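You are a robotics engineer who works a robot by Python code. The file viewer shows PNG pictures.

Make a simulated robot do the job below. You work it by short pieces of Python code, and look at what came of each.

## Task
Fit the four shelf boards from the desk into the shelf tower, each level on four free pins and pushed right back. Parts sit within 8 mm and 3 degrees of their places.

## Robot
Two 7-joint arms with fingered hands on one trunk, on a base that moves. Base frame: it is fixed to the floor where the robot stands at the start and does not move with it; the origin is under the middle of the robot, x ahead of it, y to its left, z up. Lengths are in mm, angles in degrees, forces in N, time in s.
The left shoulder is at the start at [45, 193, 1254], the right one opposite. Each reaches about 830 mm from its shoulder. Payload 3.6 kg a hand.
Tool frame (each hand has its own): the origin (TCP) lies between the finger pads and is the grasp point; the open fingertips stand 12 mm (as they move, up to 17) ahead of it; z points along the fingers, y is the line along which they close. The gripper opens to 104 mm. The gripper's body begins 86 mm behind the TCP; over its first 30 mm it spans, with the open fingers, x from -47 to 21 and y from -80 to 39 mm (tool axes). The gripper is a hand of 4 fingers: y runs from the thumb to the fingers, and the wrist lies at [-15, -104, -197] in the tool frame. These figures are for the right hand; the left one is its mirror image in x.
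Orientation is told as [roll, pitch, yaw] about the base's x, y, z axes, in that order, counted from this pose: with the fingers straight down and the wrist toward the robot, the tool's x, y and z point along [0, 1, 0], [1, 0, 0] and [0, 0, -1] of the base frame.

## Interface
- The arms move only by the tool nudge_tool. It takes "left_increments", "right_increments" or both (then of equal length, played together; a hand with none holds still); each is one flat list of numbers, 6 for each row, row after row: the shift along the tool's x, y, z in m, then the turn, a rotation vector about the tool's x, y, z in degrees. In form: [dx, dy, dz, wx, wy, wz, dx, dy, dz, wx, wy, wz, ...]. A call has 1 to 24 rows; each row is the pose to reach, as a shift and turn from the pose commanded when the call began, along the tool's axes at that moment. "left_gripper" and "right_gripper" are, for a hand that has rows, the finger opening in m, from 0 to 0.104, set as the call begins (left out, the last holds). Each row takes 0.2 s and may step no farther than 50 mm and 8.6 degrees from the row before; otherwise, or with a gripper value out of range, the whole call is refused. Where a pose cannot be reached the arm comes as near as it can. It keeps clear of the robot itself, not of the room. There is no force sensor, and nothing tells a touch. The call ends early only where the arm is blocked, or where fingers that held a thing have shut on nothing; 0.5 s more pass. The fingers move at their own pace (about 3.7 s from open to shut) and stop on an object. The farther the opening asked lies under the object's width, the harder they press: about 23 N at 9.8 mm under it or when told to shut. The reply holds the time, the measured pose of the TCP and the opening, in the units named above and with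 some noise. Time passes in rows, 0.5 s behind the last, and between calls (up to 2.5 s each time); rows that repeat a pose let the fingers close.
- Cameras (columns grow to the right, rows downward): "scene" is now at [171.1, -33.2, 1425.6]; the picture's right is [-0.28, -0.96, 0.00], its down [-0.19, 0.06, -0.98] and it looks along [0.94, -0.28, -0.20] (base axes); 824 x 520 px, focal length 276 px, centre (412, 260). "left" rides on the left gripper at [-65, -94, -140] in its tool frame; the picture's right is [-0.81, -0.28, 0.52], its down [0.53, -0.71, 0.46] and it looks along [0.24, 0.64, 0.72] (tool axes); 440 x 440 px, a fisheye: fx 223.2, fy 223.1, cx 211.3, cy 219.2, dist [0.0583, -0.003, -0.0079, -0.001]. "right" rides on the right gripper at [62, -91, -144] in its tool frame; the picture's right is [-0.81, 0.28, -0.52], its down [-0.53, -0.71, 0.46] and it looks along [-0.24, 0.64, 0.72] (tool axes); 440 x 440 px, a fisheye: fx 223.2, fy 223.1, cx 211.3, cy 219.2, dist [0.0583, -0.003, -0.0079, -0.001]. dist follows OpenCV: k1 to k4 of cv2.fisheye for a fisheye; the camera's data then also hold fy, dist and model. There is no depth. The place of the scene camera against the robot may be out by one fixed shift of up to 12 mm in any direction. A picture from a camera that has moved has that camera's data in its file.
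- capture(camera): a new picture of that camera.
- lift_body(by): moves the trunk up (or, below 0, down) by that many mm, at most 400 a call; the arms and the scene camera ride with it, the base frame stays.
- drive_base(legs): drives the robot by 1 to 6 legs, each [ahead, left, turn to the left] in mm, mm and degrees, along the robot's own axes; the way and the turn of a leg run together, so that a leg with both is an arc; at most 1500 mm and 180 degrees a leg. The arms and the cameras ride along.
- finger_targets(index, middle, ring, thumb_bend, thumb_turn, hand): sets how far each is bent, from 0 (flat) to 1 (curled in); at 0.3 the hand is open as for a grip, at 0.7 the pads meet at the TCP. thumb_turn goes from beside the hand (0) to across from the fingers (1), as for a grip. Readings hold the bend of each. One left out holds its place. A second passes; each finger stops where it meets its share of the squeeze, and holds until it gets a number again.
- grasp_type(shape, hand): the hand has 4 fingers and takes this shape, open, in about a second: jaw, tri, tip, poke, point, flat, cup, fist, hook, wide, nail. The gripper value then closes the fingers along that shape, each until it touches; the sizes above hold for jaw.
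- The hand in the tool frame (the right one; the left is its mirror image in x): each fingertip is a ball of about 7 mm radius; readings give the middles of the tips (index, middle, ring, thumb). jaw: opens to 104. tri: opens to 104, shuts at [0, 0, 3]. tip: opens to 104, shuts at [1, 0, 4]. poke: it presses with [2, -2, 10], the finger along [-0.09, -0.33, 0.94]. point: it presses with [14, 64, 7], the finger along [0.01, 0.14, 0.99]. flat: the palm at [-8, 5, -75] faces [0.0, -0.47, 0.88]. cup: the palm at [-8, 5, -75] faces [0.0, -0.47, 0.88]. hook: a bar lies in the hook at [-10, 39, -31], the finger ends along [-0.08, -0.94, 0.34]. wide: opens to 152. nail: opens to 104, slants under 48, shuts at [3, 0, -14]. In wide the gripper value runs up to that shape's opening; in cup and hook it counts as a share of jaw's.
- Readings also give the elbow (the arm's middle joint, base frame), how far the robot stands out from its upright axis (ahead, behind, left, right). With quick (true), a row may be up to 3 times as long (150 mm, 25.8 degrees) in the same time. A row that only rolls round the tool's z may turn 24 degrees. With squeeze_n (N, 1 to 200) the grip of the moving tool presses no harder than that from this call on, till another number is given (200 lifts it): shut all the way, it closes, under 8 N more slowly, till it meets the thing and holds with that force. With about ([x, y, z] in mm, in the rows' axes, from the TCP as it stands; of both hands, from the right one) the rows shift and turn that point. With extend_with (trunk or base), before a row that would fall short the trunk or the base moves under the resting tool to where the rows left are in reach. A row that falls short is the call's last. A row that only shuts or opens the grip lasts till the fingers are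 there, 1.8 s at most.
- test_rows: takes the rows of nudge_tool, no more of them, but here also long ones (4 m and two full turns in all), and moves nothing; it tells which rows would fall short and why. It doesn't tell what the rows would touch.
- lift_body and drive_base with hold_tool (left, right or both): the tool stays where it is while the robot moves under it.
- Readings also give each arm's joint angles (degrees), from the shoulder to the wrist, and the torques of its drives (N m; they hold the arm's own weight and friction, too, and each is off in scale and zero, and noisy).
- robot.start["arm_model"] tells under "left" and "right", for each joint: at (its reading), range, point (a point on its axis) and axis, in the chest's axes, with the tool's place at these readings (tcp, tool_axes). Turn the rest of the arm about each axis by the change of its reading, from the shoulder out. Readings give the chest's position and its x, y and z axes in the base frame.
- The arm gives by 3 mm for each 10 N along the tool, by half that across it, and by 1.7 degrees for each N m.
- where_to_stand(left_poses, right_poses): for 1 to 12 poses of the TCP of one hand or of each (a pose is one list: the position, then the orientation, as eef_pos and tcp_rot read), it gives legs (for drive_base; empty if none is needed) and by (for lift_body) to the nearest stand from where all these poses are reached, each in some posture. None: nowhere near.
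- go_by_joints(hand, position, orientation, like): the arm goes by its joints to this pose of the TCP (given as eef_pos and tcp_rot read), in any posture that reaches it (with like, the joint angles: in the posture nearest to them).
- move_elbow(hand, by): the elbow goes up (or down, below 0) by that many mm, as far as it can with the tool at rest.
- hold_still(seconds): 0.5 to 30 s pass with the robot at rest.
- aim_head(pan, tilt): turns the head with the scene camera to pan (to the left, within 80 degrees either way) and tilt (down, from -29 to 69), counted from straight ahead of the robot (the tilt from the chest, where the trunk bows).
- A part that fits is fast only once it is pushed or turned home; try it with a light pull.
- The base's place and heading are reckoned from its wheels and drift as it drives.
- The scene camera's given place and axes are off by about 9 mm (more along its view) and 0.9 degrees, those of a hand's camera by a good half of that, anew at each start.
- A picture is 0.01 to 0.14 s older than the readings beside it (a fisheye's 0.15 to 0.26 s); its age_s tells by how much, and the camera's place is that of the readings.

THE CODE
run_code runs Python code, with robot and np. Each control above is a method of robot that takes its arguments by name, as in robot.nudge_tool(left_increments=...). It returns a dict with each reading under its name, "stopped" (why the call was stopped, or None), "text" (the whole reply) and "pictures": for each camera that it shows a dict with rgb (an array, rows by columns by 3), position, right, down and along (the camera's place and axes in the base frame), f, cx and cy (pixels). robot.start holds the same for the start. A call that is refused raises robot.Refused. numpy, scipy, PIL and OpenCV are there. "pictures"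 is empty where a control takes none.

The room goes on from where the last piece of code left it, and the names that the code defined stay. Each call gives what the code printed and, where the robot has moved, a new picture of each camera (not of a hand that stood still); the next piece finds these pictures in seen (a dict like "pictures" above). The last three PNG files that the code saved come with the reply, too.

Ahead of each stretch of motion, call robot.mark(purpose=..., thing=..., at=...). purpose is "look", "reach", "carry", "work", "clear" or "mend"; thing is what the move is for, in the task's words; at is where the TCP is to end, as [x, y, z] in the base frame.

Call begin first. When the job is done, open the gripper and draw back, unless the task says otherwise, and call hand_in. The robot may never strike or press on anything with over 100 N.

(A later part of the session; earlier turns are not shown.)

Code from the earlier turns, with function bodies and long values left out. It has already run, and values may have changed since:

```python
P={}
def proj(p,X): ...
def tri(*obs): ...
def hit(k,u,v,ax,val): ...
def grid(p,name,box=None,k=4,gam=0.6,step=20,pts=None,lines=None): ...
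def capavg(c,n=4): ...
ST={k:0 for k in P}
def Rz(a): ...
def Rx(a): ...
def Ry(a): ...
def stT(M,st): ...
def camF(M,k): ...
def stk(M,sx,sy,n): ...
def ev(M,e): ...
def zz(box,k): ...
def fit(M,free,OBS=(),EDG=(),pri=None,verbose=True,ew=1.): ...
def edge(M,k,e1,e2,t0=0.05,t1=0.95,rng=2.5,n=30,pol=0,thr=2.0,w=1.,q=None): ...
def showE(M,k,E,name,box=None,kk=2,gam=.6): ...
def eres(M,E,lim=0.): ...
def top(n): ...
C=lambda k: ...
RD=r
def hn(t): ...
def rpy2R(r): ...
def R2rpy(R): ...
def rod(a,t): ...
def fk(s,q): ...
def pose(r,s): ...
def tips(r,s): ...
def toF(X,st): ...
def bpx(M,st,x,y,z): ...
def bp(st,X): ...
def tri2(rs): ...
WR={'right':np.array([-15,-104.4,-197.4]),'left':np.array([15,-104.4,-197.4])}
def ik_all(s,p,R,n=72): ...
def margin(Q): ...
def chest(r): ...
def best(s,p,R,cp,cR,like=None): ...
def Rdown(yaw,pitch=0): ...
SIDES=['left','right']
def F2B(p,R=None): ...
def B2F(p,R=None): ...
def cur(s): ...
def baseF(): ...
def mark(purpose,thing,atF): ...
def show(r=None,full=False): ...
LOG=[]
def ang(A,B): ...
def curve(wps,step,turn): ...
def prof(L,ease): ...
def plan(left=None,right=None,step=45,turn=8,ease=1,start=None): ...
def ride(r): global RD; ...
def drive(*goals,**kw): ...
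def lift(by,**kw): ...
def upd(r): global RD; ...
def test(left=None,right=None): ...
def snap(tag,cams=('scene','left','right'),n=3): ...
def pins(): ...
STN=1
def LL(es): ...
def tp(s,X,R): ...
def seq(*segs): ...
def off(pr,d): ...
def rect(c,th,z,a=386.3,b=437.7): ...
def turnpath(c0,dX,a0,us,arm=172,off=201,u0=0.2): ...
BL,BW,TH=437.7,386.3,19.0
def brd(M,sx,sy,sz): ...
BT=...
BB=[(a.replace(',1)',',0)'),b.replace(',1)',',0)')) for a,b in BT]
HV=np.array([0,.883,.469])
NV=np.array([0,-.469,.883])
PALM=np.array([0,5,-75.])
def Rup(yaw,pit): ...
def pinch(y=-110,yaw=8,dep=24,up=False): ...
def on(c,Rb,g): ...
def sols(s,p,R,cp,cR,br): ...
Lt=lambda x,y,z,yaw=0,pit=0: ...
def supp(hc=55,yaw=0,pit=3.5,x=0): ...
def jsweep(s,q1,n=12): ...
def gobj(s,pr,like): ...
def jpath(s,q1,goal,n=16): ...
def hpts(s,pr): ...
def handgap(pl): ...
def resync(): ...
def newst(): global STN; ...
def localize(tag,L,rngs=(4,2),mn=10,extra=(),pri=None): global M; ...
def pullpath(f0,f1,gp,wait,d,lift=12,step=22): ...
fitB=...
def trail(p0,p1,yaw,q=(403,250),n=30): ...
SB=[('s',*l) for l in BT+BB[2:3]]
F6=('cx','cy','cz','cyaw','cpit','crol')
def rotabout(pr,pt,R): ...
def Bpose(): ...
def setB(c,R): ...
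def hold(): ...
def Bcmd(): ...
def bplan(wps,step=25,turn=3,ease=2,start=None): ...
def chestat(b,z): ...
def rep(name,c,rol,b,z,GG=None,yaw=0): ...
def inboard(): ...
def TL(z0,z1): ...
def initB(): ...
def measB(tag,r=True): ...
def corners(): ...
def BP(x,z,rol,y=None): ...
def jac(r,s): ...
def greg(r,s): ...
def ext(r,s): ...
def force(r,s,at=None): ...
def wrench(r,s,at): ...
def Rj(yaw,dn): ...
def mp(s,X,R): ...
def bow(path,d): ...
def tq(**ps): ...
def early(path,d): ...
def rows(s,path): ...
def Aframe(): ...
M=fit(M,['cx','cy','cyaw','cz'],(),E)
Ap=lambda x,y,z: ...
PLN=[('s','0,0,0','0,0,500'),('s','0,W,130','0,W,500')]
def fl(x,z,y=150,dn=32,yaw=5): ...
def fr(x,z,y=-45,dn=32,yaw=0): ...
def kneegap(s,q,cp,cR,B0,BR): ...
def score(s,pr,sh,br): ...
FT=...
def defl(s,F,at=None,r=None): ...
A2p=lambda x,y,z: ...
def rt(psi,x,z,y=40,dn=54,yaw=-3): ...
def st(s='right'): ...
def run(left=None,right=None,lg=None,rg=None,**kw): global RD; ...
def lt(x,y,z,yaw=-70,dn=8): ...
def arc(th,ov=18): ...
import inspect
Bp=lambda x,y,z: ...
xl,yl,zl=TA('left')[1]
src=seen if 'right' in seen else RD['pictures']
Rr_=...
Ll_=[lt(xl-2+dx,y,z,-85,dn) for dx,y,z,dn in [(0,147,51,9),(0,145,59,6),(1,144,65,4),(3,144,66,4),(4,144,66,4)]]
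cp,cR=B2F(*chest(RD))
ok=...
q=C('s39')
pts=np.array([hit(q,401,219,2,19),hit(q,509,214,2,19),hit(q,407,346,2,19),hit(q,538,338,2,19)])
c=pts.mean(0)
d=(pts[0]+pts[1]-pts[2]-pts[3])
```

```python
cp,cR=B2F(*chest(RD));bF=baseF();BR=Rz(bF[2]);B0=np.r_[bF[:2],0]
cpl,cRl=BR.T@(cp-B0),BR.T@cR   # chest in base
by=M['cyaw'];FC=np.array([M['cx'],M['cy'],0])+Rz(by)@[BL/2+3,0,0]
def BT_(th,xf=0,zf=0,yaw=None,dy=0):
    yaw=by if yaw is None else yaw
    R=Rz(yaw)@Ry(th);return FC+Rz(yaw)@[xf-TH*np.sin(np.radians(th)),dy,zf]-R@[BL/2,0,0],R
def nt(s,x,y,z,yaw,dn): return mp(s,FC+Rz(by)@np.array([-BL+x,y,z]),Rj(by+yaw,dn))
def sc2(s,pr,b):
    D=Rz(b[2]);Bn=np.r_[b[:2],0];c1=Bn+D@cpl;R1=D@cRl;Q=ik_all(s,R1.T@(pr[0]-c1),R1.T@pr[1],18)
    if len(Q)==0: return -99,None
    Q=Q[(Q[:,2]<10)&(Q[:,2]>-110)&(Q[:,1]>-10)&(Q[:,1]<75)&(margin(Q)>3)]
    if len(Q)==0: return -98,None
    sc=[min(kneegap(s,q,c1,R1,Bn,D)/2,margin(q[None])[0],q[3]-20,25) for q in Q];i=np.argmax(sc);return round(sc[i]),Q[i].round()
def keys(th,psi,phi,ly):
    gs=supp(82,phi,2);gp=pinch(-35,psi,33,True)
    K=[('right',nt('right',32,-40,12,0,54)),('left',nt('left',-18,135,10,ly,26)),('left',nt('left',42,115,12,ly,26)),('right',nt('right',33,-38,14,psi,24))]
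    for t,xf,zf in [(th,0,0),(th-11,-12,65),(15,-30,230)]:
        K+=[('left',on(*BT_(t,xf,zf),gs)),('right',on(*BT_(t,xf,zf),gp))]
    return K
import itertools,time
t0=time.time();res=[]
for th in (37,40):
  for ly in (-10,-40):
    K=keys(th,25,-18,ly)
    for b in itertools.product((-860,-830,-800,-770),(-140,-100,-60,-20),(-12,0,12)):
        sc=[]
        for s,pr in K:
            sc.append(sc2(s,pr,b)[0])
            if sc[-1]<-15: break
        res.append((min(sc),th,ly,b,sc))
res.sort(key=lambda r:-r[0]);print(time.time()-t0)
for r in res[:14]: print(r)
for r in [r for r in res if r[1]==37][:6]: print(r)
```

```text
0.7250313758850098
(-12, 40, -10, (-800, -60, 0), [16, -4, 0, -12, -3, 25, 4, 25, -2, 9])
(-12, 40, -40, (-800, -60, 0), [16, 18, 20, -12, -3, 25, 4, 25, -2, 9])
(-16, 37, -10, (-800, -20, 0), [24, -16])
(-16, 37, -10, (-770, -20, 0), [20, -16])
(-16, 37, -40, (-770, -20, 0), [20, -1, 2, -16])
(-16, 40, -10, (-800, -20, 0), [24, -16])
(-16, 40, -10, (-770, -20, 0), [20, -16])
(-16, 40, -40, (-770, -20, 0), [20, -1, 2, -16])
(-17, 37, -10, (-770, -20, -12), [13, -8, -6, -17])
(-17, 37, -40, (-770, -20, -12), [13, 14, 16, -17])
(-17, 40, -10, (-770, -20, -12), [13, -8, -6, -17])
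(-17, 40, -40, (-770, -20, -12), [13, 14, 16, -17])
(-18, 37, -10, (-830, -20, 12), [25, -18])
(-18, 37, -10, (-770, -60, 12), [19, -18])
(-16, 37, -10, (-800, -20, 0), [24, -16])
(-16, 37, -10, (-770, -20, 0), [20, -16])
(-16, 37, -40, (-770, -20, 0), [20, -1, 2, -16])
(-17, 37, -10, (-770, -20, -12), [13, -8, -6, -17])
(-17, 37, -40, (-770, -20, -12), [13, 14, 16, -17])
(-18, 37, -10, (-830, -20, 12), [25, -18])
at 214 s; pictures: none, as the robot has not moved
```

```python
def lb(th,x,y,z,yaw,dnrel):  # left middle tip in the tilted board's frame (x from the near edge)
    c,R=BT_(th);return mp('left',c+R@[-BL/2+x,y,z],R@Rj(yaw,dnrel))
def keys(th,psi,phi,ly,ldn,yl,yr):
    gs=supp(82,phi,2);gp=pinch(-35,psi,33,True)
    K=[('left',nt('left',-16,yl,10,ly,ldn)),('left',nt('left',28,yl-8,12,ly,ldn)),('right',nt('right',32,yr,12,0,54))]
    for t,xf,zf in [(th,0,0),(th-11,-12,65),(15,-30,250)]:
        K+=[('left',on(*BT_(t,xf,zf),gs)),('right',on(*BT_(t,xf,zf),gp))]
    K+=[('left',lb(th,50,yl-10,-8,ly,-5)),('right',on(*BT_(th),pinch(-45,psi,-20,True)))]
    return K
res=[]
for th in (39,41):
  for ly,ldn,yl in itertools.product((-15,-25),(20,25),(130,145)):
    K=keys(th,25,-18,ly,ldn,yl,-60)
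    for b in itertools.product((-830,-815,-800,-785,-770),(-130,-110,-90,-70,-50),(-6,0,6)):
        sc=[]
        for s,pr in K:
            sc.append(sc2(s,pr,b)[0])
            if sc[-1]<-5: break
        res.append((min(sc),th,ly,ldn,yl,b,sc))
res.sort(key=lambda r:-r[0])
for r in res[:12]: print(r)
for r in [r for r in res if r[1]==39][:8]: print(r)
for r in [r for r in res if r[2]==-15][:5]: print(r)
```

```text
(6, 41, -15, 20, 130, (-800, -130, 6), [18, 18, 12, 6, 25, 12, 25, 6, 13, 25, 25])
(6, 41, -15, 20, 145, (-800, -130, 6), [24, 24, 12, 6, 25, 12, 25, 6, 13, 25, 25])
(6, 41, -15, 25, 130, (-800, -130, 6), [18, 20, 12, 6, 25, 12, 25, 6, 13, 25, 25])
(6, 41, -15, 25, 145, (-800, -130, 6), [23, 25, 12, 6, 25, 12, 25, 6, 13, 25, 25])
(6, 41, -25, 20, 130, (-800, -130, 6), [25, 25, 12, 6, 25, 12, 25, 6, 13, 25, 25])
(6, 41, -25, 20, 145, (-800, -130, 6), [25, 25, 12, 6, 25, 12, 25, 6, 13, 25, 25])
(6, 41, -25, 25, 130, (-800, -130, 6), [25, 25, 12, 6, 25, 12, 25, 6, 13, 25, 25])
(6, 41, -25, 25, 145, (-800, -130, 6), [25, 25, 12, 6, 25, 12, 25, 6, 13, 25, 25])
(4, 41, -15, 20, 130, (-815, -90, 0), [11, 14, 4, 5, 25, 12, 25, 6, 13, 25, 25])
(4, 41, -15, 20, 145, (-815, -90, 0), [17, 19, 4, 5, 25, 12, 25, 6, 13, 25, 25])
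(4, 41, -15, 25, 130, (-815, -90, 0), [10, 15, 4, 5, 25, 12, 25, 6, 13, 25, 25])
(4, 41, -15, 25, 145, (-815, -90, 0), [16, 20, 4, 5, 25, 12, 25, 6, 13, 25, 25])
(3, 39, -15, 20, 130, (-800, -110, 0), [18, 20, 3, 4, 25, 5, 21, 5, 14, 25, 25])
(3, 39, -15, 20, 145, (-800, -110, 0), [24, 25, 3, 4, 25, 5, 21, 5, 14, 25, 25])
(3, 39, -15, 25, 130, (-800, -110, 0), [17, 20, 3, 4, 25, 5, 21, 5, 14, 25, 25])
(3, 39, -15, 25, 145, (-800, -110, 0), [24, 25, 3, 4, 25, 5, 21, 5, 14, 25, 25])
(3, 39, -25, 20, 130, (-800, -110, 0), [25, 25, 3, 4, 25, 5, 21, 5, 14, 25, 25])
(3, 39, -25, 20, 145, (-800, -110, 0), [25, 25, 3, 4, 25, 5, 21, 5, 14, 25, 25])
(3, 39, -25, 25, 130, (-800, -110, 0), [25, 25, 3, 4, 25, 5, 21, 5, 14, 25, 25])
(3, 39, -25, 25, 145, (-800, -110, 0), [25, 25, 3, 4, 25, 5, 21, 5, 14, 25, 25])
(6, 41, -15, 20, 130, (-800, -130, 6), [18, 18, 12, 6, 25, 12, 25, 6, 13, 25, 25])
(6, 41, -15, 20, 145, (-800, -130, 6), [24, 24, 12, 6, 25, 12, 25, 6, 13, 25, 25])
(6, 41, -15, 25, 130, (-800, -130, 6), [18, 20, 12, 6, 25, 12, 25, 6, 13, 25, 25])
(6, 41, -15, 25, 145, (-800, -130, 6), [23, 25, 12, 6, 25, 12, 25, 6, 13, 25, 25])
(4, 41, -15, 20, 130, (-815, -90, 0), [11, 14, 4, 5, 25, 12, 25, 6, 13, 25, 25])
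at 214 s; pictures: none, as the robot has not moved
```

```python
resync()
BG=np.array([-805,-125,5.])
def rel(pr,bg):  # pose wanted at base bg -> same pose against the robot where it stands now
    b=baseF();D=Rz(b[2]-bg[2]);return np.r_[b[:2],0]+D@(pr[0]-np.r_[bg[:2],0]),D@pr[1]
def arc2(th,ov,y=-65):
    t=np.radians(th);return nt('right',BL-(BL*np.cos(t)+9*np.sin(t))+ov,y,BL*np.sin(t)+9*np.cos(t)+5,-3,54+th/2)
gl=rel(nt('left',-30,138,45,-15,20),BG);gr=rel(nt('right',-35,-65,45,-3,54),BG)
pl=plan(left=[gl],right=[off(cur('right'),[-14,12,22]),gr])
fl=[nt('left',-16,135,10,-15,20),nt('left',30,128,12,-15,20),lb(20,45,125,-8,-15,3),lb(41,50,125,-8,-15,-5)]
fr=[nt('right',-20,-65,10,-3,54),nt('right',33,-65,13,-3,54),arc2(5,28),arc2(4,-36),on(*BT_(41),pinch(-60,25,-30,True)),on(*BT_(41),pinch(-35,25,33,True))]
print(len(pl['left']),tq(**pl),tq(left=pl['left']+[rel(w,BG) for w in fl]),tq(right=pl['right']+[rel(w,BG) for w in fr]),handgap(pl))
mark('mend','shelf board',nt('right',-35,-65,45,-3,54)[0])
if tq(**pl)=='ok' and tq(left=pl['left']+[rel(w,BG) for w in fl])=='ok' and tq(right=pl['right']+[rel(w,BG) for w in fr])=='ok' and run(**pl):
    drive(BG);show()
```

```text
10 ok ok ok [202, 204, 205, 204, 200, 195, 187, 181, 174, 171]
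t 220.1 stopped None base [-804.9 -126.7    4.7] chest [-659. -116.  787.] bow 47.6 travel [0.0, 536.0] out [444.0, 289.0, 413.0, 292.0]
  left [-458.8   97.7  101.2] err [ 1.8  0.3 -0.3] [ 0.3  0.1 -0.2] w 158.1 bend [0.35, 0.3, 0.29, 0.0, 0.06] elbow [-741.  216.  502.] 
      q [29.5, 31.0, -45.8, 75.3, 136.6, 19.2, 77.2] tq [0.62, 6.27, 1.48, 3.98, -0.13, -0.02, -0.12]
  right [-419.8 -120.1   85.5] err [4.3 2.5 3.6] [ 0.6 -1.1 -0. ] w 95.4 bend [0.33, 0.33, 0.33, 0.33, 0.98] elbow [-512. -327.  481.] 
      q [68.9, 11.5, -88.8, 65.4, 26.0, -56.7, -102.2] tq [6.31, -2.33, 2.33, 4.2, 0.11, -0.01, 0.0]
at 220 s; pictures: scene, right, left
```

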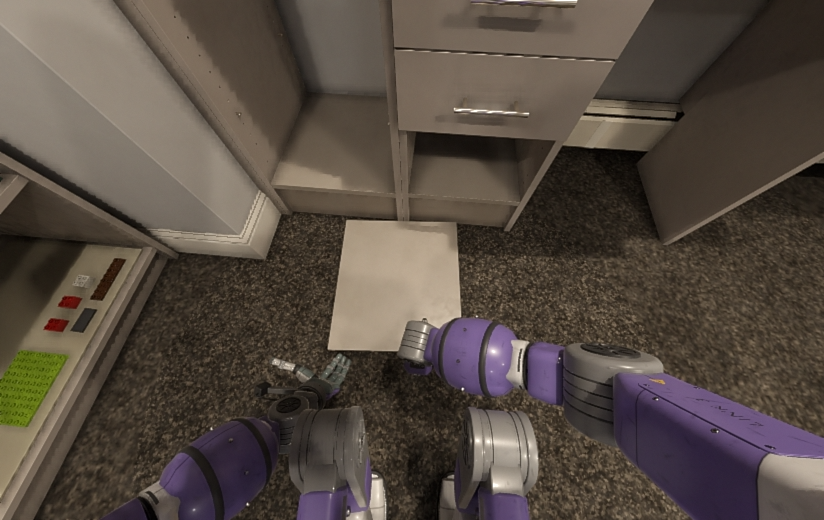

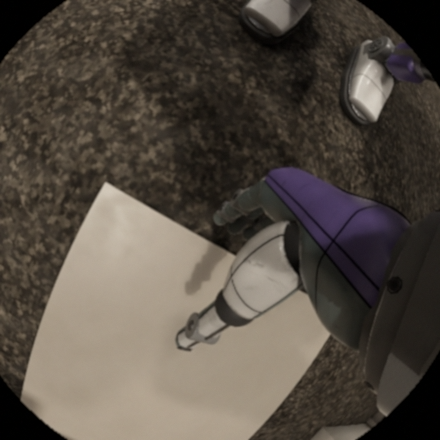

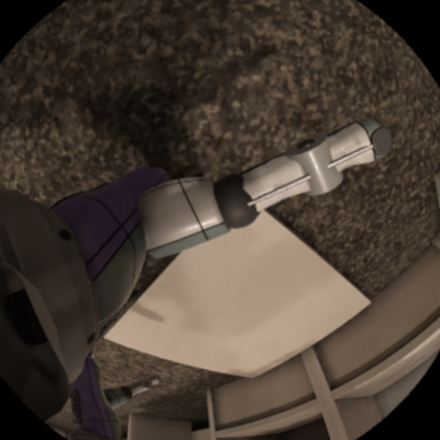

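```python
resync();newst();snap('40')
E=localize('40',PLN+[('s',*l) for l in BT]+[('r',*l) for l in BT[2:]]+[('l',*l) for l in BT],rngs=(5,2.5,1.5))
E=fitB('40',SB[:4]+[('r',*l) for l in BT[2:]]+[('l',*l) for l in BT],rngs=(2,1.5));corners();inboard()
grid(C('s40'),'a',(220,100,600,420),k=3,lines=LL(BT+[l[1:] for l in PLN]))
grid(C('l40'),'b',k=2,lines=LL(BT+[l[1:] for l in PLN]))
print(RD['text'][:1500])
```

```text
yaw8=-7.67±0.06; ox8=432.97±0.22; oy8=-89.61±0.35 rms 0.44
s40 brd(M,1,1,1) | brd(M,1,-1,1) 30 0.59 0.35
l40 brd(M,1,-1,1) | brd(M,-1,-1,1) 30 -0.87 0.08
cx=-222.94±0.25; cy=-27.59±0.31; cyaw=3.69±0.11 rms 0.46
s40 brd(M,1,1,1) | brd(M,1,-1,1) 30 0.67 0.26
s40 brd(M,1,-1,1) | brd(M,-1,-1,1) 24 0.61 0.18
l40 brd(M,1,-1,1) | brd(M,-1,-1,1) 30 -0.82 0.07
gaps rear L/R 210.7 -206.3 front L/R 238.9 -234.4 | rear X [-17.    7.9] front X [-453.8 -428.9] | bottom z RL,RR,FL,FR [0. 0. 0. 0.]
left [[-240.1, 149.5, 50.4], [-245.4, 139.2, 44.5], [-252.9, 122.9, 44.9], [-264.2, 265.4, 175.5]]
right [[-244.5, -78.3, 49.1], [-243.5, -61.0, 49.0], [-245.1, -45.6, 51.1], [-155.3, -78.6, 117.5]]
hn [[-0.6, 79.1, 47.0], [10.7, 84.5, 43.8], [28.4, 83.7, 40.9], [-106.7, -51.6, 10.5]] cam [-309.3  232.1  237.6] wrist [-374.1  168.8  267.3]
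t: 220.1
left_eef_pos: [-7.0, 72.9, 101.2]
left_tcp_rot: [-0.8, 69.8, 160.0]
left_width: 158.1
left_shape: fingers
left_bend: [0.35, 0.3, 0.29, 0.0, 0.06]
left_fingertips: [[-0.6, 52.8, 3.6], [10.7, 59.1, 3.3], [28.4, 59.7, 0.4], [-106.7, -45.5, -89.9]]
left_joint angles: [29.5, 31.0, -45.8, 75.3, 136.6, 19.2, 77.2]
left_joint torques: [0.62, 6.27, 1.48, 3.98, -0.13, -0.02, -0.12]
left_elbow: [-270.2, 229.1, 501.7]
right_eef_pos: [1.4, -148.2, 85.5]
right_tcp_rot: [-0.7, 37.1, 172.4]
right_width: 95.4
right_shape: jaw
right_bend: [0.33, 0.33, 0.33, 0.33, 0.98]
right_fingertips: [[5.8, 55.5, 3.6], [-11.6, 55.6, 3.9], [-26.9, 56.4, 0.8], [0.4, -56.8, 2.8]]
right_joint angles: [68.9, 11.5, -88.8, 65.4, 26.0, -56.7, -102.2]
right_joint torques: [6.31, -2.33, 2.33, 4.2, 0.11, -0.01, 0.0]
right_elbow: [-118.8, -340.1, 481.0]
trunk travel left (down, up): [0.0, 536.0]
robot x, y, heading: [-380.9, -101.4, -3.3]
stands out: [444.0, 289.0, 413.0, 292.0]
chest position: [-235.0, -110.7, 787.4]
chest axes: [[0.6735, -0.0385, -0.7382], [0.0577, 0.9983, 0.0006], [0.7369, -0.043, 0.6746]]
head pan, tilt: [-0.1, 64.9]
at 220 s; pictures: a.png, b.png
```

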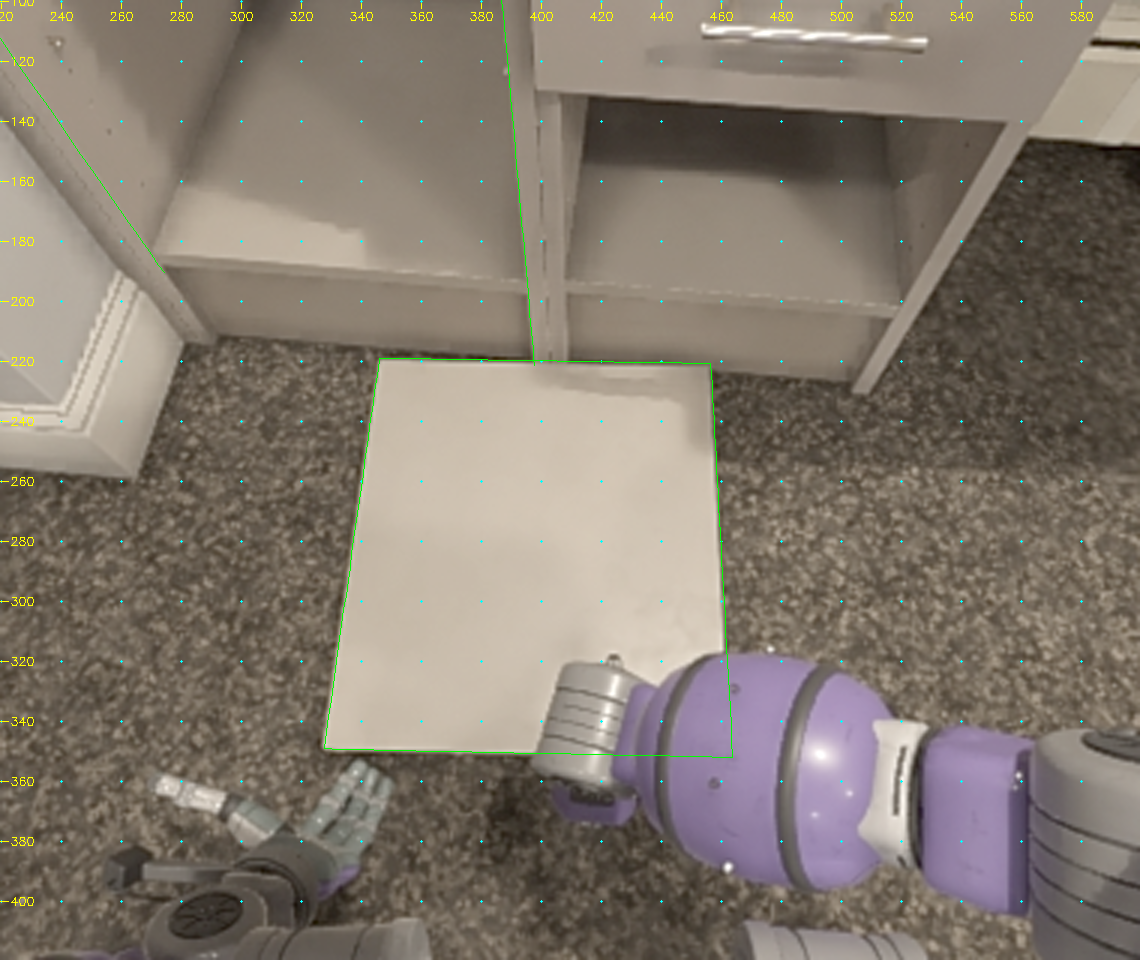

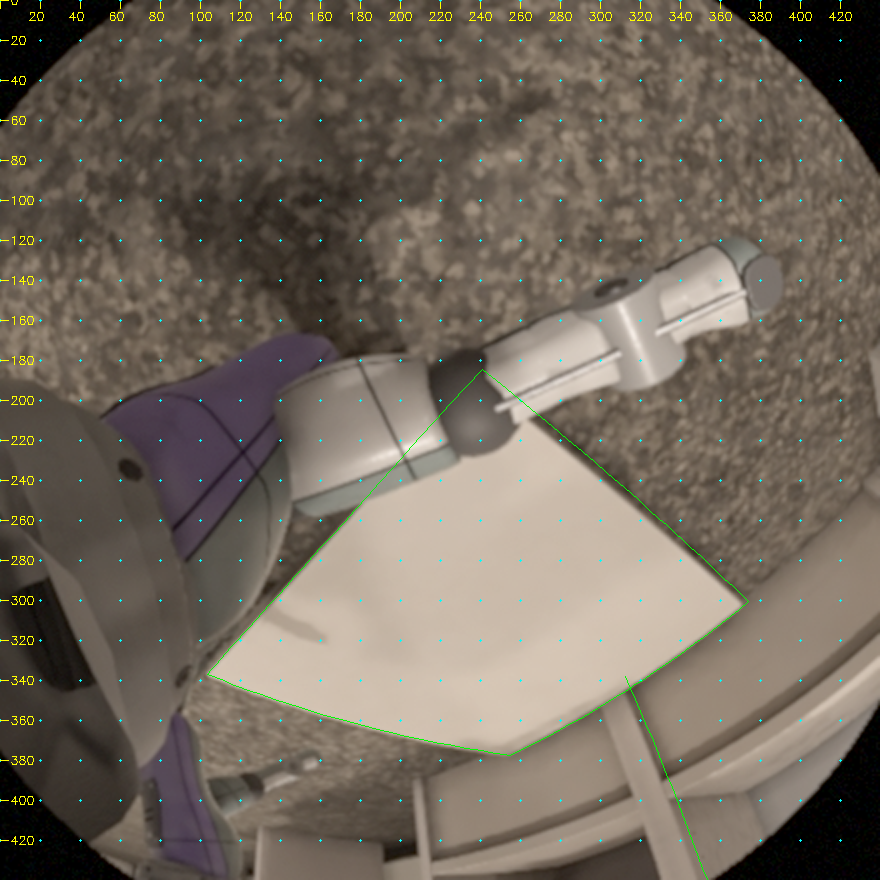

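```python
by=M['cyaw'];FC=np.array([M['cx'],M['cy'],0])+Rz(by)@[BL/2+3.5,0,0]
def rb(th,x,y,z,yaw,dnrel):
    c,R=BT_(th);return mp('right',c+R@[-BL/2+x,y,z],R@Rj(yaw,dnrel))
r0=[nt('right',x,-65,z,-3,54) for x,z in [(-27,36),(-25,20),(-21,10.5),(-12,9.5),(-2,9.5),(9,10),(19,10.5)]]
L0=nt('left',-20,137,9.5,-15,20);f_,_=curve([cur('left'),L0],10,5);l0=[f_(t) for t in (.12,.3,.5,.7,.86,.96,1)]
Rr_=[nt('right',32.5,-65,13,-3,54)]+[arc2(t,o) for t,o in [(1.3,32.5),(3.5,31),(4.8,28),(5.4,17),(6.2,-2),(7.2,-22),(8.5,-34)]]
Ll_=[L0,L0]+[nt('left',x,y,z,-15,20) for x,y,z in [(-12,136,9.5),(25,132,10.5),(36,130,18),(43,129,30),(48,128,44),(51,128,58)]]
ths=np.linspace(11,41,7)[1:];us=(ths-11)/30
up=plan(left=[lb(t,48+4*u,128,-7-15*max(0,1-u*1.8),-15,9-15*min(1,u*1.4)) for t,u in zip(ths,us)],right=[rb(t,-36+6*u,-65+15*u,-8-32*u,-3+28*u,47*(1-u)) for t,u in zip(ths,us)],start={'left':Ll_[-1],'right':Rr_[-1]},step=20,turn=5)
a,b=tq(left=l0+Ll_,right=r0+Rr_),tq(left=l0+Ll_+up['left'],right=r0+Rr_+up['right']);print(a,b,len(up['left']),min(handgap(up)))
mark('mend','shelf board',up['left'][-1][0])
A0,AR=FC-Rz(by)@[BL,0,0],Rz(by)
if a==b=='ok' and run(left=l0,right=r0):
    st();st('left')
    if 17<FT('right')[0]<36 and run(left=Ll_,right=Rr_):
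        st();st('left')
        if FT('left')[2]>5:
            run(**up,rg=80);st();st('left')
```

```text
ok [('left', 23, 'joint 3, 5 at its end (1 is at the shoulder); short by 11.0 mm and 2.0 degrees')] 13 173
at 220 s; pictures: scene
```

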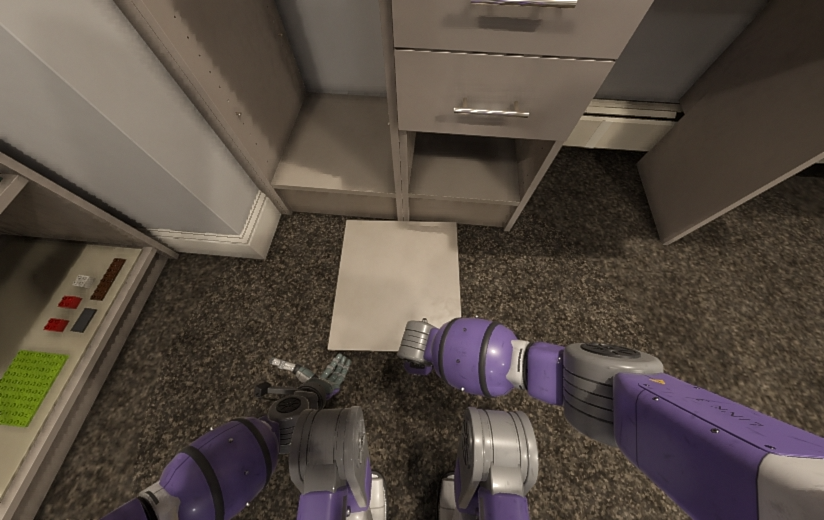

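```python
def mkup(yw,dnr,yl=128):
    return plan(left=[lb(t,48+4*u,128+(yl-128)*u,-7-15*max(0,1-u*2.2),-15+(yw+15)*u,9+(dnr-9)*u) for t,u in zip(ths,us)],right=[rb(t,-36+6*u,-65+15*u,-8-32*u,-3+28*u,47*(1-u)) for t,u in zip(ths,us)],start={'left':Ll_[-1],'right':Rr_[-1]},step=20,turn=5)
cp,cR=B2F(*chest(RD))
for yw in (-5,-15,-25,-35):
    for dnr in (-10,-20,-30,-40):
        up=mkup(yw,dnr)
        Q=ik_all('left',cR.T@(up['left'][-1][0]-cp),cR.T@up['left'][-1][1]);Q=Q[(Q[:,5]>0)&(Q[:,2]<0)&(Q[:,2]>-75)&(Q[:,1]>0)]
        print(yw,dnr,tq(left=l0+Ll_+up['left'],right=r0+Rr_+up['right']),min(handgap(up)),Q[[0,len(Q)//2,-1]].round().astype(int).tolist())
```

```text
-5 -10 [('left', 21, 'joint 3, 5 at its end (1 is at the shoulder); short by 18.0 mm and 2.0 degrees')] 173 [[37, 4, -3, 113, -173, 79, 1], [46, 35, -31, 113, -161, 71, 35], [77, 53, -74, 113, -156, 60, 66]]
-5 -20 [('left', 23, 'joint 3, 5 at its end (1 is at the shoulder); short by 10.0 mm and 1.0 degrees')] 173 [[29, 5, -2, 115, -173, 64, 0], [38, 36, -30, 115, -172, 60, 39], [69, 54, -73, 115, -174, 56, 75]]
-5 -30 ok 172 [[22, 5, -2, 115, -173, 47, -1], [31, 36, -30, 115, 173, 47, 48], [63, 54, -73, 115, 165, 53, 87]]
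-5 -40 ok 171 [[17, 5, -2, 111, -172, 29, -2], [27, 35, -31, 111, 152, 36, 63], [57, 52, -74, 111, 144, 52, 100]]
-15 -10 [('left', 23, 'joint 3, 5 at its end (1 is at the shoulder); short by 19.0 mm and 2.0 degrees')] 173 [[37, 13, -3, 111, -156, 77, -3], [45, 40, -28, 111, -147, 63, 24], [71, 56, -66, 111, -146, 48, 50]]
-15 -20 ok 173 [[29, 14, -1, 113, -155, 62, -5], [37, 41, -26, 113, -156, 49, 28], [71, 60, -74, 113, -168, 39, 69]]
-15 -30 ok 173 [[23, 14, -1, 112, -152, 45, -9], [30, 41, -26, 112, -169, 35, 35], [63, 60, -73, 112, 165, 36, 89]]
-15 -40 ok 173 [[18, 13, -1, 109, -144, 28, -18], [25, 40, -27, 109, 167, 21, 55], [57, 58, -73, 109, 137, 37, 110]]
-25 -10 [('left', 26, 'joint 3, 5 at its end (1 is at the shoulder); short by 19.0 mm and 2.0 degrees')] 173 [[39, 18, 0, 106, -141, 76, -13], [46, 44, -27, 106, -130, 56, 10], [73, 60, -68, 106, -129, 36, 32]]
-25 -20 ok 173 [[31, 22, -2, 108, -136, 59, -13], [37, 45, -24, 108, -134, 41, 10], [65, 62, -66, 108, -149, 25, 46]]
-25 -30 ok 173 [[25, 22, -1, 107, -130, 44, -21], [33, 48, -28, 107, -143, 23, 18], [66, 63, -75, 107, 161, 18, 94]]
-25 -40 ok 173 [[21, 22, -1, 103, -115, 29, -37], [29, 47, -30, 103, -169, 7, 40], [60, 61, -75, 103, 116, 23, 134]]
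-35 -10 ok 173 [[41, 25, -3, 99, -125, 73, -21], [49, 46, -28, 99, -112, 52, -9], [77, 61, -72, 99, -101, 29, 1]]
-35 -20 ok 173 [[34, 26, -1, 100, -118, 60, -27], [40, 48, -25, 100, -108, 38, -15], [69, 63, -70, 100, -102, 15, -1]]
-35 -30 ok 173 [[28, 26, 0, 99, -108, 47, -37], [34, 48, -24, 99, -96, 24, -29], [62, 63, -68, 99, -22, 1, -85]]
-35 -40 ok 173 [[25, 26, -1, 95, -91, 37, -56], [30, 46, -26, 95, -59, 15, -69], [57, 61, -68, 95, 59, 15, -169]]
at 220 s; pictures: scene
```

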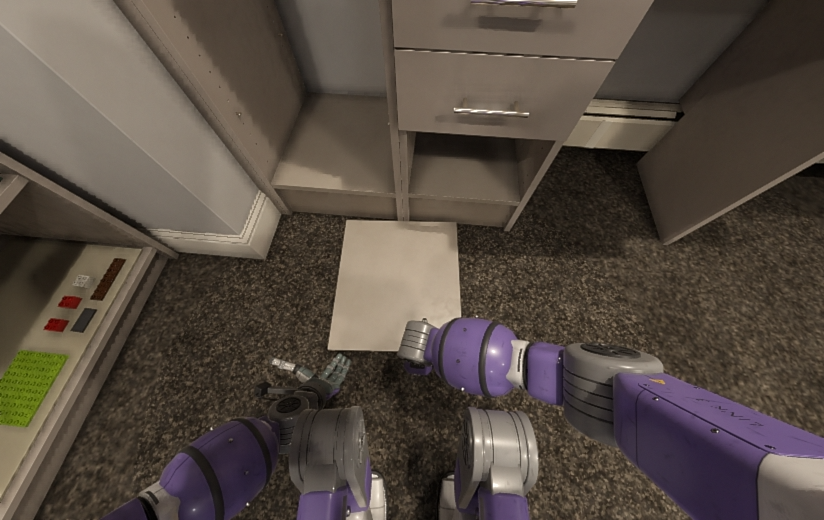

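```python
up=mkup(-13,-38)
a,b=tq(left=l0+Ll_,right=r0+Rr_),tq(left=l0+Ll_+up['left'],right=r0+Rr_+up['right']);print(a,b,len(up['left']),min(handgap(up)))
mark('mend','shelf board',up['left'][-1][0])
if a==b=='ok' and run(left=l0,right=r0):
    st();st('left')
    if 17<FT('right')[0]<36 and run(left=Ll_,right=Rr_):
        st();st('left')
        if FT('left')[2]>5:
            run(**up,rg=80);st();st('left');show()
```

```text
ok ok 13 173
t 222.0 err [-18.5  -2.   -2.1] [-0.5  2.9  0.3] tau [20.2  1.2  4.4 -1.3 -4.1  3.9 -0.2] F [26.4  0.6 -0.8] tips [[-9.5, -82.9, 9.7], [-7.6, -65.9, 8.7], [-9.2, -48.8, 12.6], [94.9, -81.0, 75.2]] [0.26, 0.26, 0.27, 0.32, 0.97]
t 222.0 err [-0.1  0.3  0.2] [0.2 0.1 0.2] tau [ 0.3  0.9 -1.   0.2  0.2  0.1 -0. ] F [-0.6  0.2 -0.6] tips [[-14.6, 147.9, 15.4], [-19.8, 137.6, 9.5], [-27.2, 121.3, 9.9], [-39.7, 264.0, 140.1]] [0.35, 0.3, 0.29, 0.0, 0.06]
t 224.1 err [0.6 0.4 0.1] [-0.   0.3 -0. ] tau [ 0.3  0.4 -0.4  0.4  0.1  0.   0.1] F [-0.3  0.1  0.3] tips [[-10.9, -81.5, 85.3], [-7.3, -64.6, 91.5], [-21.6, -47.4, 86.4], [68.5, -80.4, 139.2]] [0.41, 0.51, 0.38, 0.33, 0.98]
t 224.1 err [-8.8  3.4 -4.3] [-0.   0.2  0.4] tau [10.4 -2.7  5.2  5.2 -1.7 -1.1 -0.4] F [12.3 -2.6  9.1] tips [[44.5, 142.8, 54.9], [42.9, 130.2, 54.0], [35.3, 115.6, 54.1], [22.5, 258.7, 183.8]] [0.31, 0.3, 0.29, 0.0, 0.06]
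t 227.3 err [ 0.5 -1.4 -0.8] [-0.2 -0.1 -0.2] tau [ 0.5 -0.4  0.2 -0.1 -0.   0.1  0.1] F [0.2 0.3 0. ] tips [[60.0, -66.8, 279.4], [54.6, -50.9, 284.2], [46.8, -38.1, 290.1], [119.9, -61.6, 353.6]] [0.39, 0.39, 0.39, 0.4, 0.99]
t 227.3 err [-3.8  0.7 -4.8] [ 0.1  0.9 -0. ] tau [ 5.3 -0.   4.1  3.1 -1.4 -0.8 -0. ] F [ 5.5 -1.   8.4] tips [[127.2, 141.8, 243.7], [126.3, 129.2, 244.9], [122.2, 112.8, 247.8], [61.7, 274.5, 334.0]] [0.32, 0.32, 0.32, 0.0, 0.06]
t 227.3 stopped None base [-805.2 -119.9    4.4] chest [-659. -108.  789.] bow 47.6 travel [0.0, 536.0] out [514.0, 289.0, 496.0, 423.0]
  left [-319.2  114.9  299.8] err [-3.8  0.7 -4.8] [ 0.1  0.9 -0. ] w 159.0 bend [0.32, 0.32, 0.32, 0.0, 0.06] elbow [-696.  308.  556.] 
      q [37.1, 49.8, -45.6, 110.1, 153.6, 31.0, 80.2] tq [9.34, 8.03, 8.04, 8.43, -1.83, -0.97, -0.17]
  right [-347.5  -98.4  319.1] err [ 0.5 -1.4 -0.8] [-0.2 -0.1 -0.2] w 78.7 bend [0.39, 0.39, 0.39, 0.4, 0.99] elbow [-455. -455.  564.] 
      q [84.1, 37.6, -84.3, 118.6, 33.6, -65.1, -114.2] tq [8.73, 1.44, 4.86, 4.56, -0.15, 0.33, 0.09]
  ! left joints allow a turn about the tool's z of [320.0, -140.0]
  ! right joints allow a turn about the tool's z of [140.0, -110.0]
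at 227 s; pictures: scene, right, left
```

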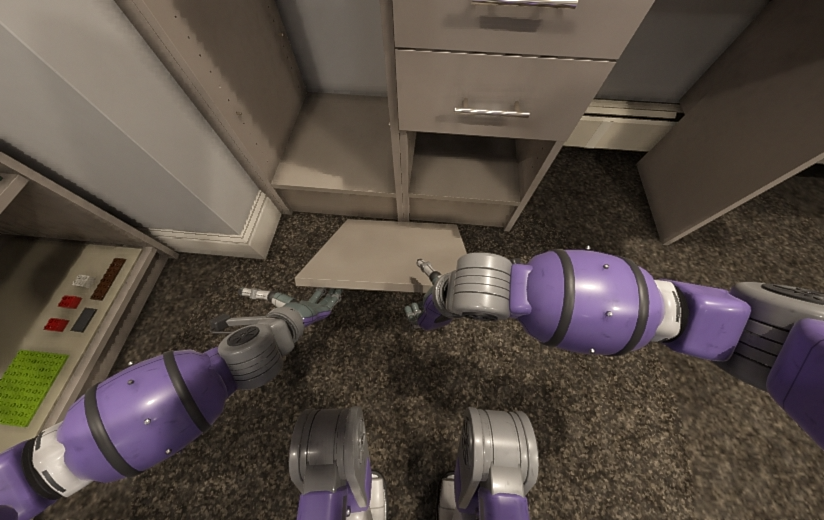

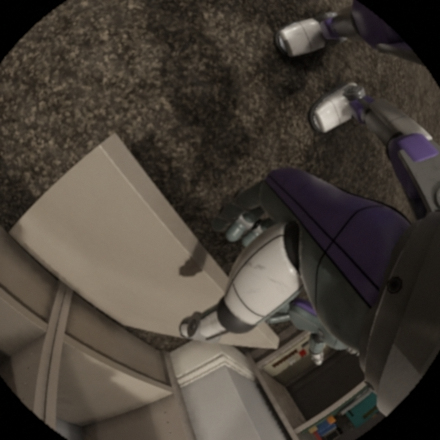

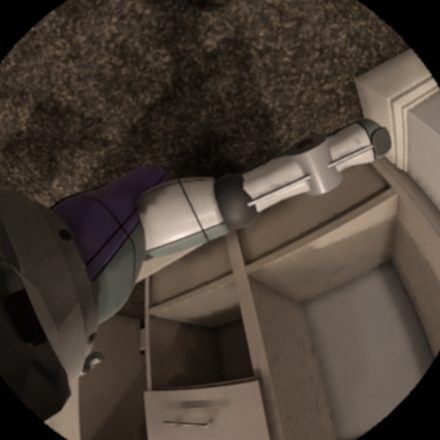

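```python
snap('41')
setB(*BT_(40))
Lb=SB+[('r',*b) for b in BT]+[('r',*BB[2])]
E=fitB('41',Lb,free=F6,rngs=(3,2,1.5),pri={k:(M[k],s) for k,s in zip(F6,(5,5,4,2,2,1))})
inboard();corners()
grid(C('s41'),'a',(230,190,520,360),k=4,lines=LL(BT+BB[2:3]))
grid(C('r41'),'b',(0,110,340,400),k=3,lines=LL(BT+BB[2:3]))
```

```text
cx=-185.12±0.48; cy=-19.55±0.38; cz=139.61±0.91; cyaw=2.11±0.23; cpit=40.32±0.10; crol=0.39±0.27 rms 0.27
left [[-166.5, 132.7, -5.7], [-167.8, 120.1, -5.1], [-172.4, 103.5, -5.1], [-277.7, 263.7, 17.4]]
right [[-236.5, -77.8, -16.9], [-244.1, -62.1, -17.1], [-254.1, -49.5, -17.9], [-239.0, -70.4, 78.3]]
hn [[-1.6, 82.0, 44.8], [11.0, 83.1, 45.5], [28.1, 82.2, 44.6], [-106.7, -51.6, 10.5]] cam [-356.2  235.5   23.5] wrist [-421.3  168.7    3.6]
gaps rear L/R 210.0 -206.5 front L/R 222.3 -218.7 | rear X [-24.6 -12.1] front X [-358.1 -345.6] | bottom z RL,RR,FL,FR [ -1.   -3.  282.2 280.2]
at 227 s; pictures: a.png, b.png
```

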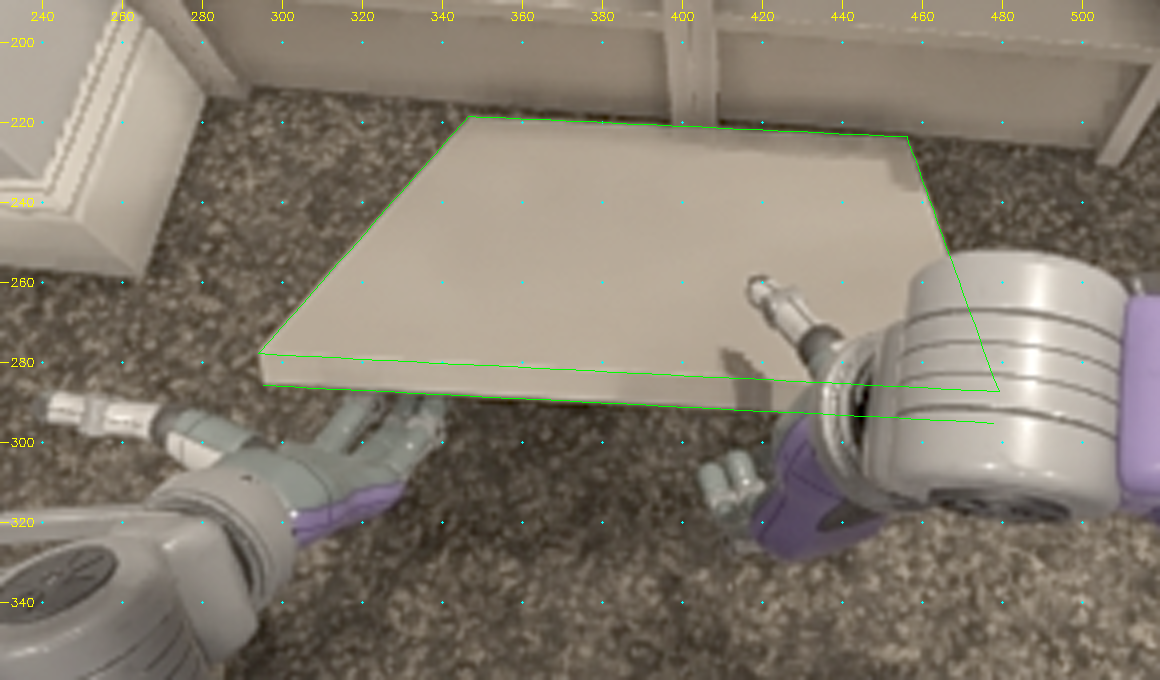

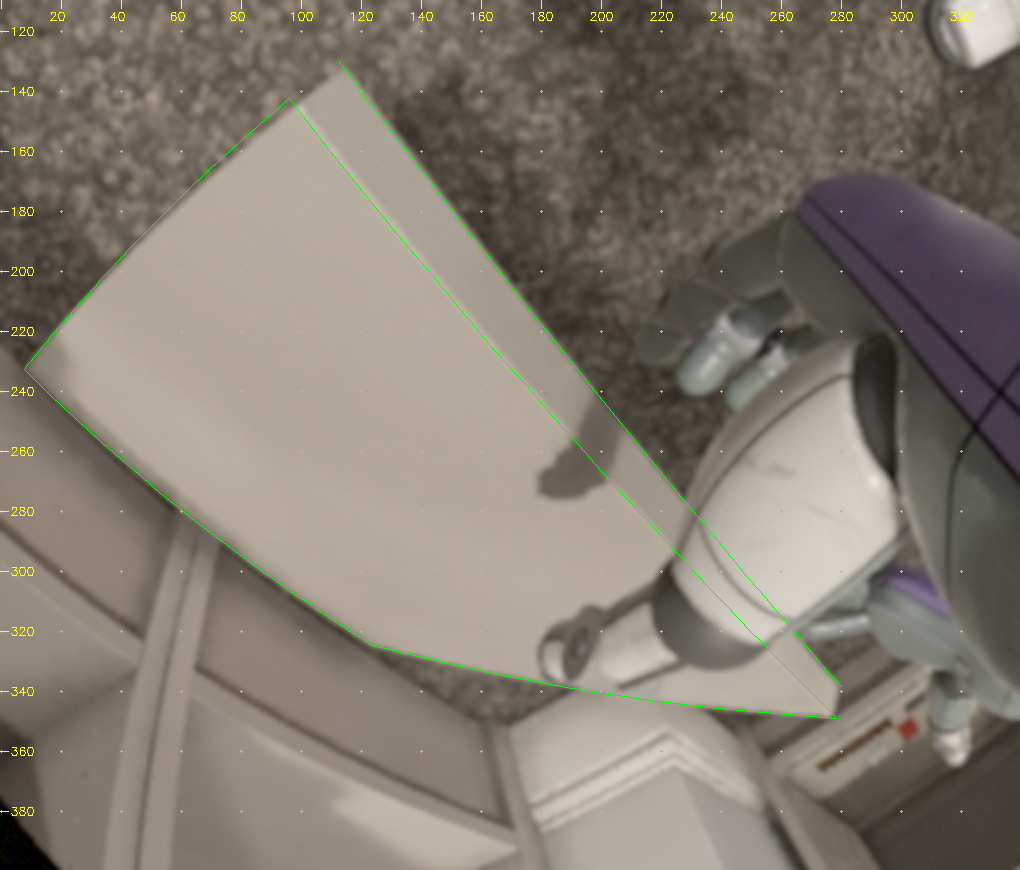

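```python
M['cz']+=1.5;M['crol']=0.
c,R=Bpose();by=M['cyaw'];FC=c+R@[BL/2,0,TH];FC[2]=0;print(FC,BT_(M['cpit'])[0]-c)
GPu=pinch(-35,25,39,True);GSu=supp(80,-18,3,4)
g=on(c,R,GPu)
pl=plan(right=[off(g,R@[-42,-18,3]),g],step=18,ease=1)
mark('mend','shelf board',g[0])
if test(**pl) and run(**pl,rg=46):
    run(right=[g],rg=0);show();inboard();st();st('left')
```

```text
[ -6.095 -12.952   0.   ] [0.    0.    0.514]
t 231.6 stopped None base [-805.2 -119.9    4.4] chest [-659. -108.  789.] bow 47.6 travel [0.0, 536.0] out [517.0, 289.0, 497.0, 371.0]
  left [-318.8  115.1  300. ] err [-3.5  0.9 -4.6] [ 0.1  1.  -0.1] w 159.6 bend [0.31, 0.3, 0.3, 0.0, 0.06] elbow [-695.  307.  557.] 
      q [37.1, 50.0, -45.7, 110.3, 153.9, 31.1, 80.2] tq [10.16, 7.83, 8.08, 8.28, -1.71, -0.69, -0.22]
  right [-314.3  -59.6  264.5] err [ 0.4 -0.2 -0.2] [-0.3  0.1 -0. ] w 17.4 bend [0.62, 0.62, 0.62, 0.66, 1.0] elbow [-449. -402.  540.] 
      q [83.4, 27.3, -85.0, 100.4, 32.7, -58.4, -117.0] tq [9.8, -0.17, 4.54, 4.65, 0.06, 0.26, 0.06]
  ! right joints allow a turn about the tool's z of [120.0, -140.0]
left [[-165.3, 132.5, -6.8], [-164.7, 120.7, -6.2], [-171.7, 103.9, -10.2], [-276.4, 263.8, 18.8]]
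right [[-175.1, -39.2, -9.1], [-180.5, -23.6, -8.6], [-191.5, -10.5, -8.2], [-177.6, -34.6, 20.7]]
hn [[-1.4, 82.7, 43.8], [10.1, 85.3, 45.5], [27.9, 84.1, 40.0], [-106.7, -51.6, 10.5]] cam [-354.9  235.7   24.8] wrist [-420.2  169.2    4.6]
t 231.6 err [ 0.4 -0.2 -0.2] [-0.3  0.1 -0. ] tau [ 0.7 -0.5 -0.2  0.   0.2  0.   0.1] F [-0.9 -0.1  0.6] tips [[113.2, -29.7, 247.5], [109.9, -14.0, 251.4], [102.1, -0.7, 258.8], [130.7, -25.6, 271.8]] [0.62, 0.62, 0.62, 0.66, 1.0]
t 231.6 err [-3.5  0.9 -4.6] [ 0.1  1.  -0.1] tau [ 6.1 -0.3  4.1  2.9 -1.2 -0.5 -0.1] F [ 6.5 -0.5  6.5] tips [[126.9, 141.7, 242.9], [127.4, 129.8, 242.9], [119.0, 113.2, 244.4], [62.4, 274.8, 334.3]] [0.31, 0.3, 0.3, 0.0, 0.06]
at 232 s; pictures: scene, right
```

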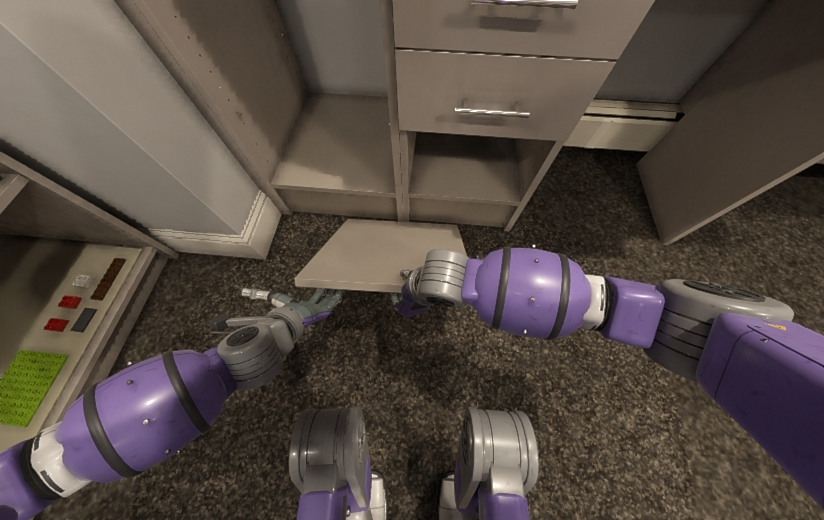

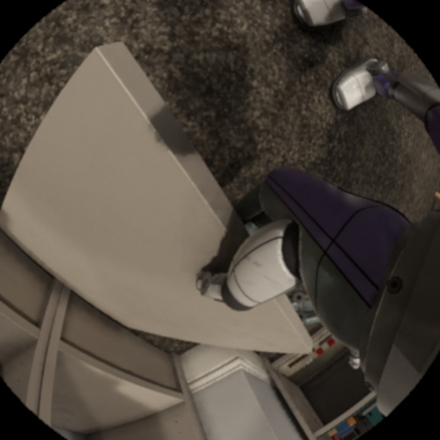

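```python
c,R=Bpose();p,Rh=cur('right');GPu=(R.T@(p-c),R.T@Rh)
TM=42.5;cT,RT=BT_(TM)
def lpath(gap):
    gl=on(cT,RT,GSu)
    return [off(gl,RT@[-150,95,-22]),off(gl,RT@[-70,45,-20]),off(gl,RT@[0,0,-gap])]
pl=plan(left=lpath(10),right=[on(cT,RT,GPu)],step=35,turn=7)
LO=[(TM,0,0),(39,-2,18),(32,-12,62),(24,-24,140),(15,-36,250)]
lo={'left':[on(*BT_(*a),GSu) for a in LO],'right':[on(*BT_(*a),GPu) for a in LO]}
print(len(pl['left']),tq(**pl),tq(left=pl['left']+lo['left'],right=pl['right']+lo['right']),handgap(pl))
cp,cR=B2F(*chest(RD));bF=baseF()
for s in SIDES:
    for w in [pl[s][-1]]+lo[s]: print(s,sc2(s,w,bF),((w[0]+w[1]@WR[s]-np.r_[bF[:2],0])@Rz(bF[2])).round())
for w in pl['left']: print(((hpts('left',w)[[3,4,7]]-cT)@RT).round().tolist())
```

```text
10 [('left', 9, 'joint 7 at its end (1 is at the shoulder); short by 8.0 mm and 0.0 degrees')] [('left', 9, 'joint 7 at its end (1 is at the shoulder); short by 8.0 mm and 0.0 degrees')] [114, 109, 102, 95, 91, 93, 90, 82, 87, 91]
left (4, array([ 60.,  -7.,   2.,  24., 154., -40.,  21.])) [410. 122. 233.]
left (10, array([  65.,    5.,  -56.,   30., -131.,  -40.,   -1.])) [417. 122. 241.]
left (11, array([  63.,    6.,  -56.,   31., -131.,  -44.,   -2.])) [402. 122. 235.]
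left (16, array([ 71.,  11., -97.,  38., -90., -64., -12.])) [370. 124. 230.]
left (11, array([ 70.,  19., -98.,  55., -91., -73., -23.])) [341. 125. 248.]
left (8, array([ 71.,  28., -99.,  74., -94., -80., -36.])) [320. 126. 289.]
right (25, array([  62.,   18.,  -53.,  101.,   27.,  -74., -142.])) [435. -45. 478.]
right (25, array([  62.,   18.,  -53.,  101.,   27.,  -74., -142.])) [435. -45. 478.]
right (25, array([  57.,   19.,  -53.,  104.,   21.,  -72., -141.])) [405. -43. 474.]
right (25, array([  65.,   28.,  -74.,  111.,   11.,  -65., -120.])) [344. -41. 468.]
right (19, array([ 77.,  30., -97., 120.,  -4., -71., -97.])) [282. -39. 482.]
right (15, array([  71.,   30., -100.,  129.,  -19.,  -82.,  -98.])) [226. -36. 511.]
[[-274.0, 263.0, -1.0], [-360.0, 238.0, -7.0], [-416.0, 170.0, -30.0]]
[[-266.0, 260.0, -10.0], [-352.0, 237.0, -25.0], [-407.0, 169.0, -53.0]]
[[-257.0, 253.0, -19.0], [-341.0, 232.0, -43.0], [-395.0, 165.0, -74.0]]
[[-245.0, 244.0, -26.0], [-326.0, 225.0, -58.0], [-378.0, 158.0, -94.0]]
[[-222.0, 226.0, -26.0], [-303.0, 207.0, -62.0], [-353.0, 141.0, -99.0]]
[[-192.0, 209.0, -26.0], [-273.0, 190.0, -62.0], [-324.0, 124.0, -99.0]]
[[-162.0, 192.0, -25.0], [-243.0, 173.0, -61.0], [-294.0, 107.0, -98.0]]
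[[-134.0, 174.0, -22.0], [-214.0, 155.0, -58.0], [-265.0, 88.0, -95.0]]
[[-105.0, 155.0, -18.0], [-186.0, 136.0, -53.0], [-237.0, 70.0, -91.0]]
[[-91.0, 146.0, -15.0], [-172.0, 127.0, -51.0], [-222.0, 61.0, -88.0]]
at 232 s; pictures: scene
```

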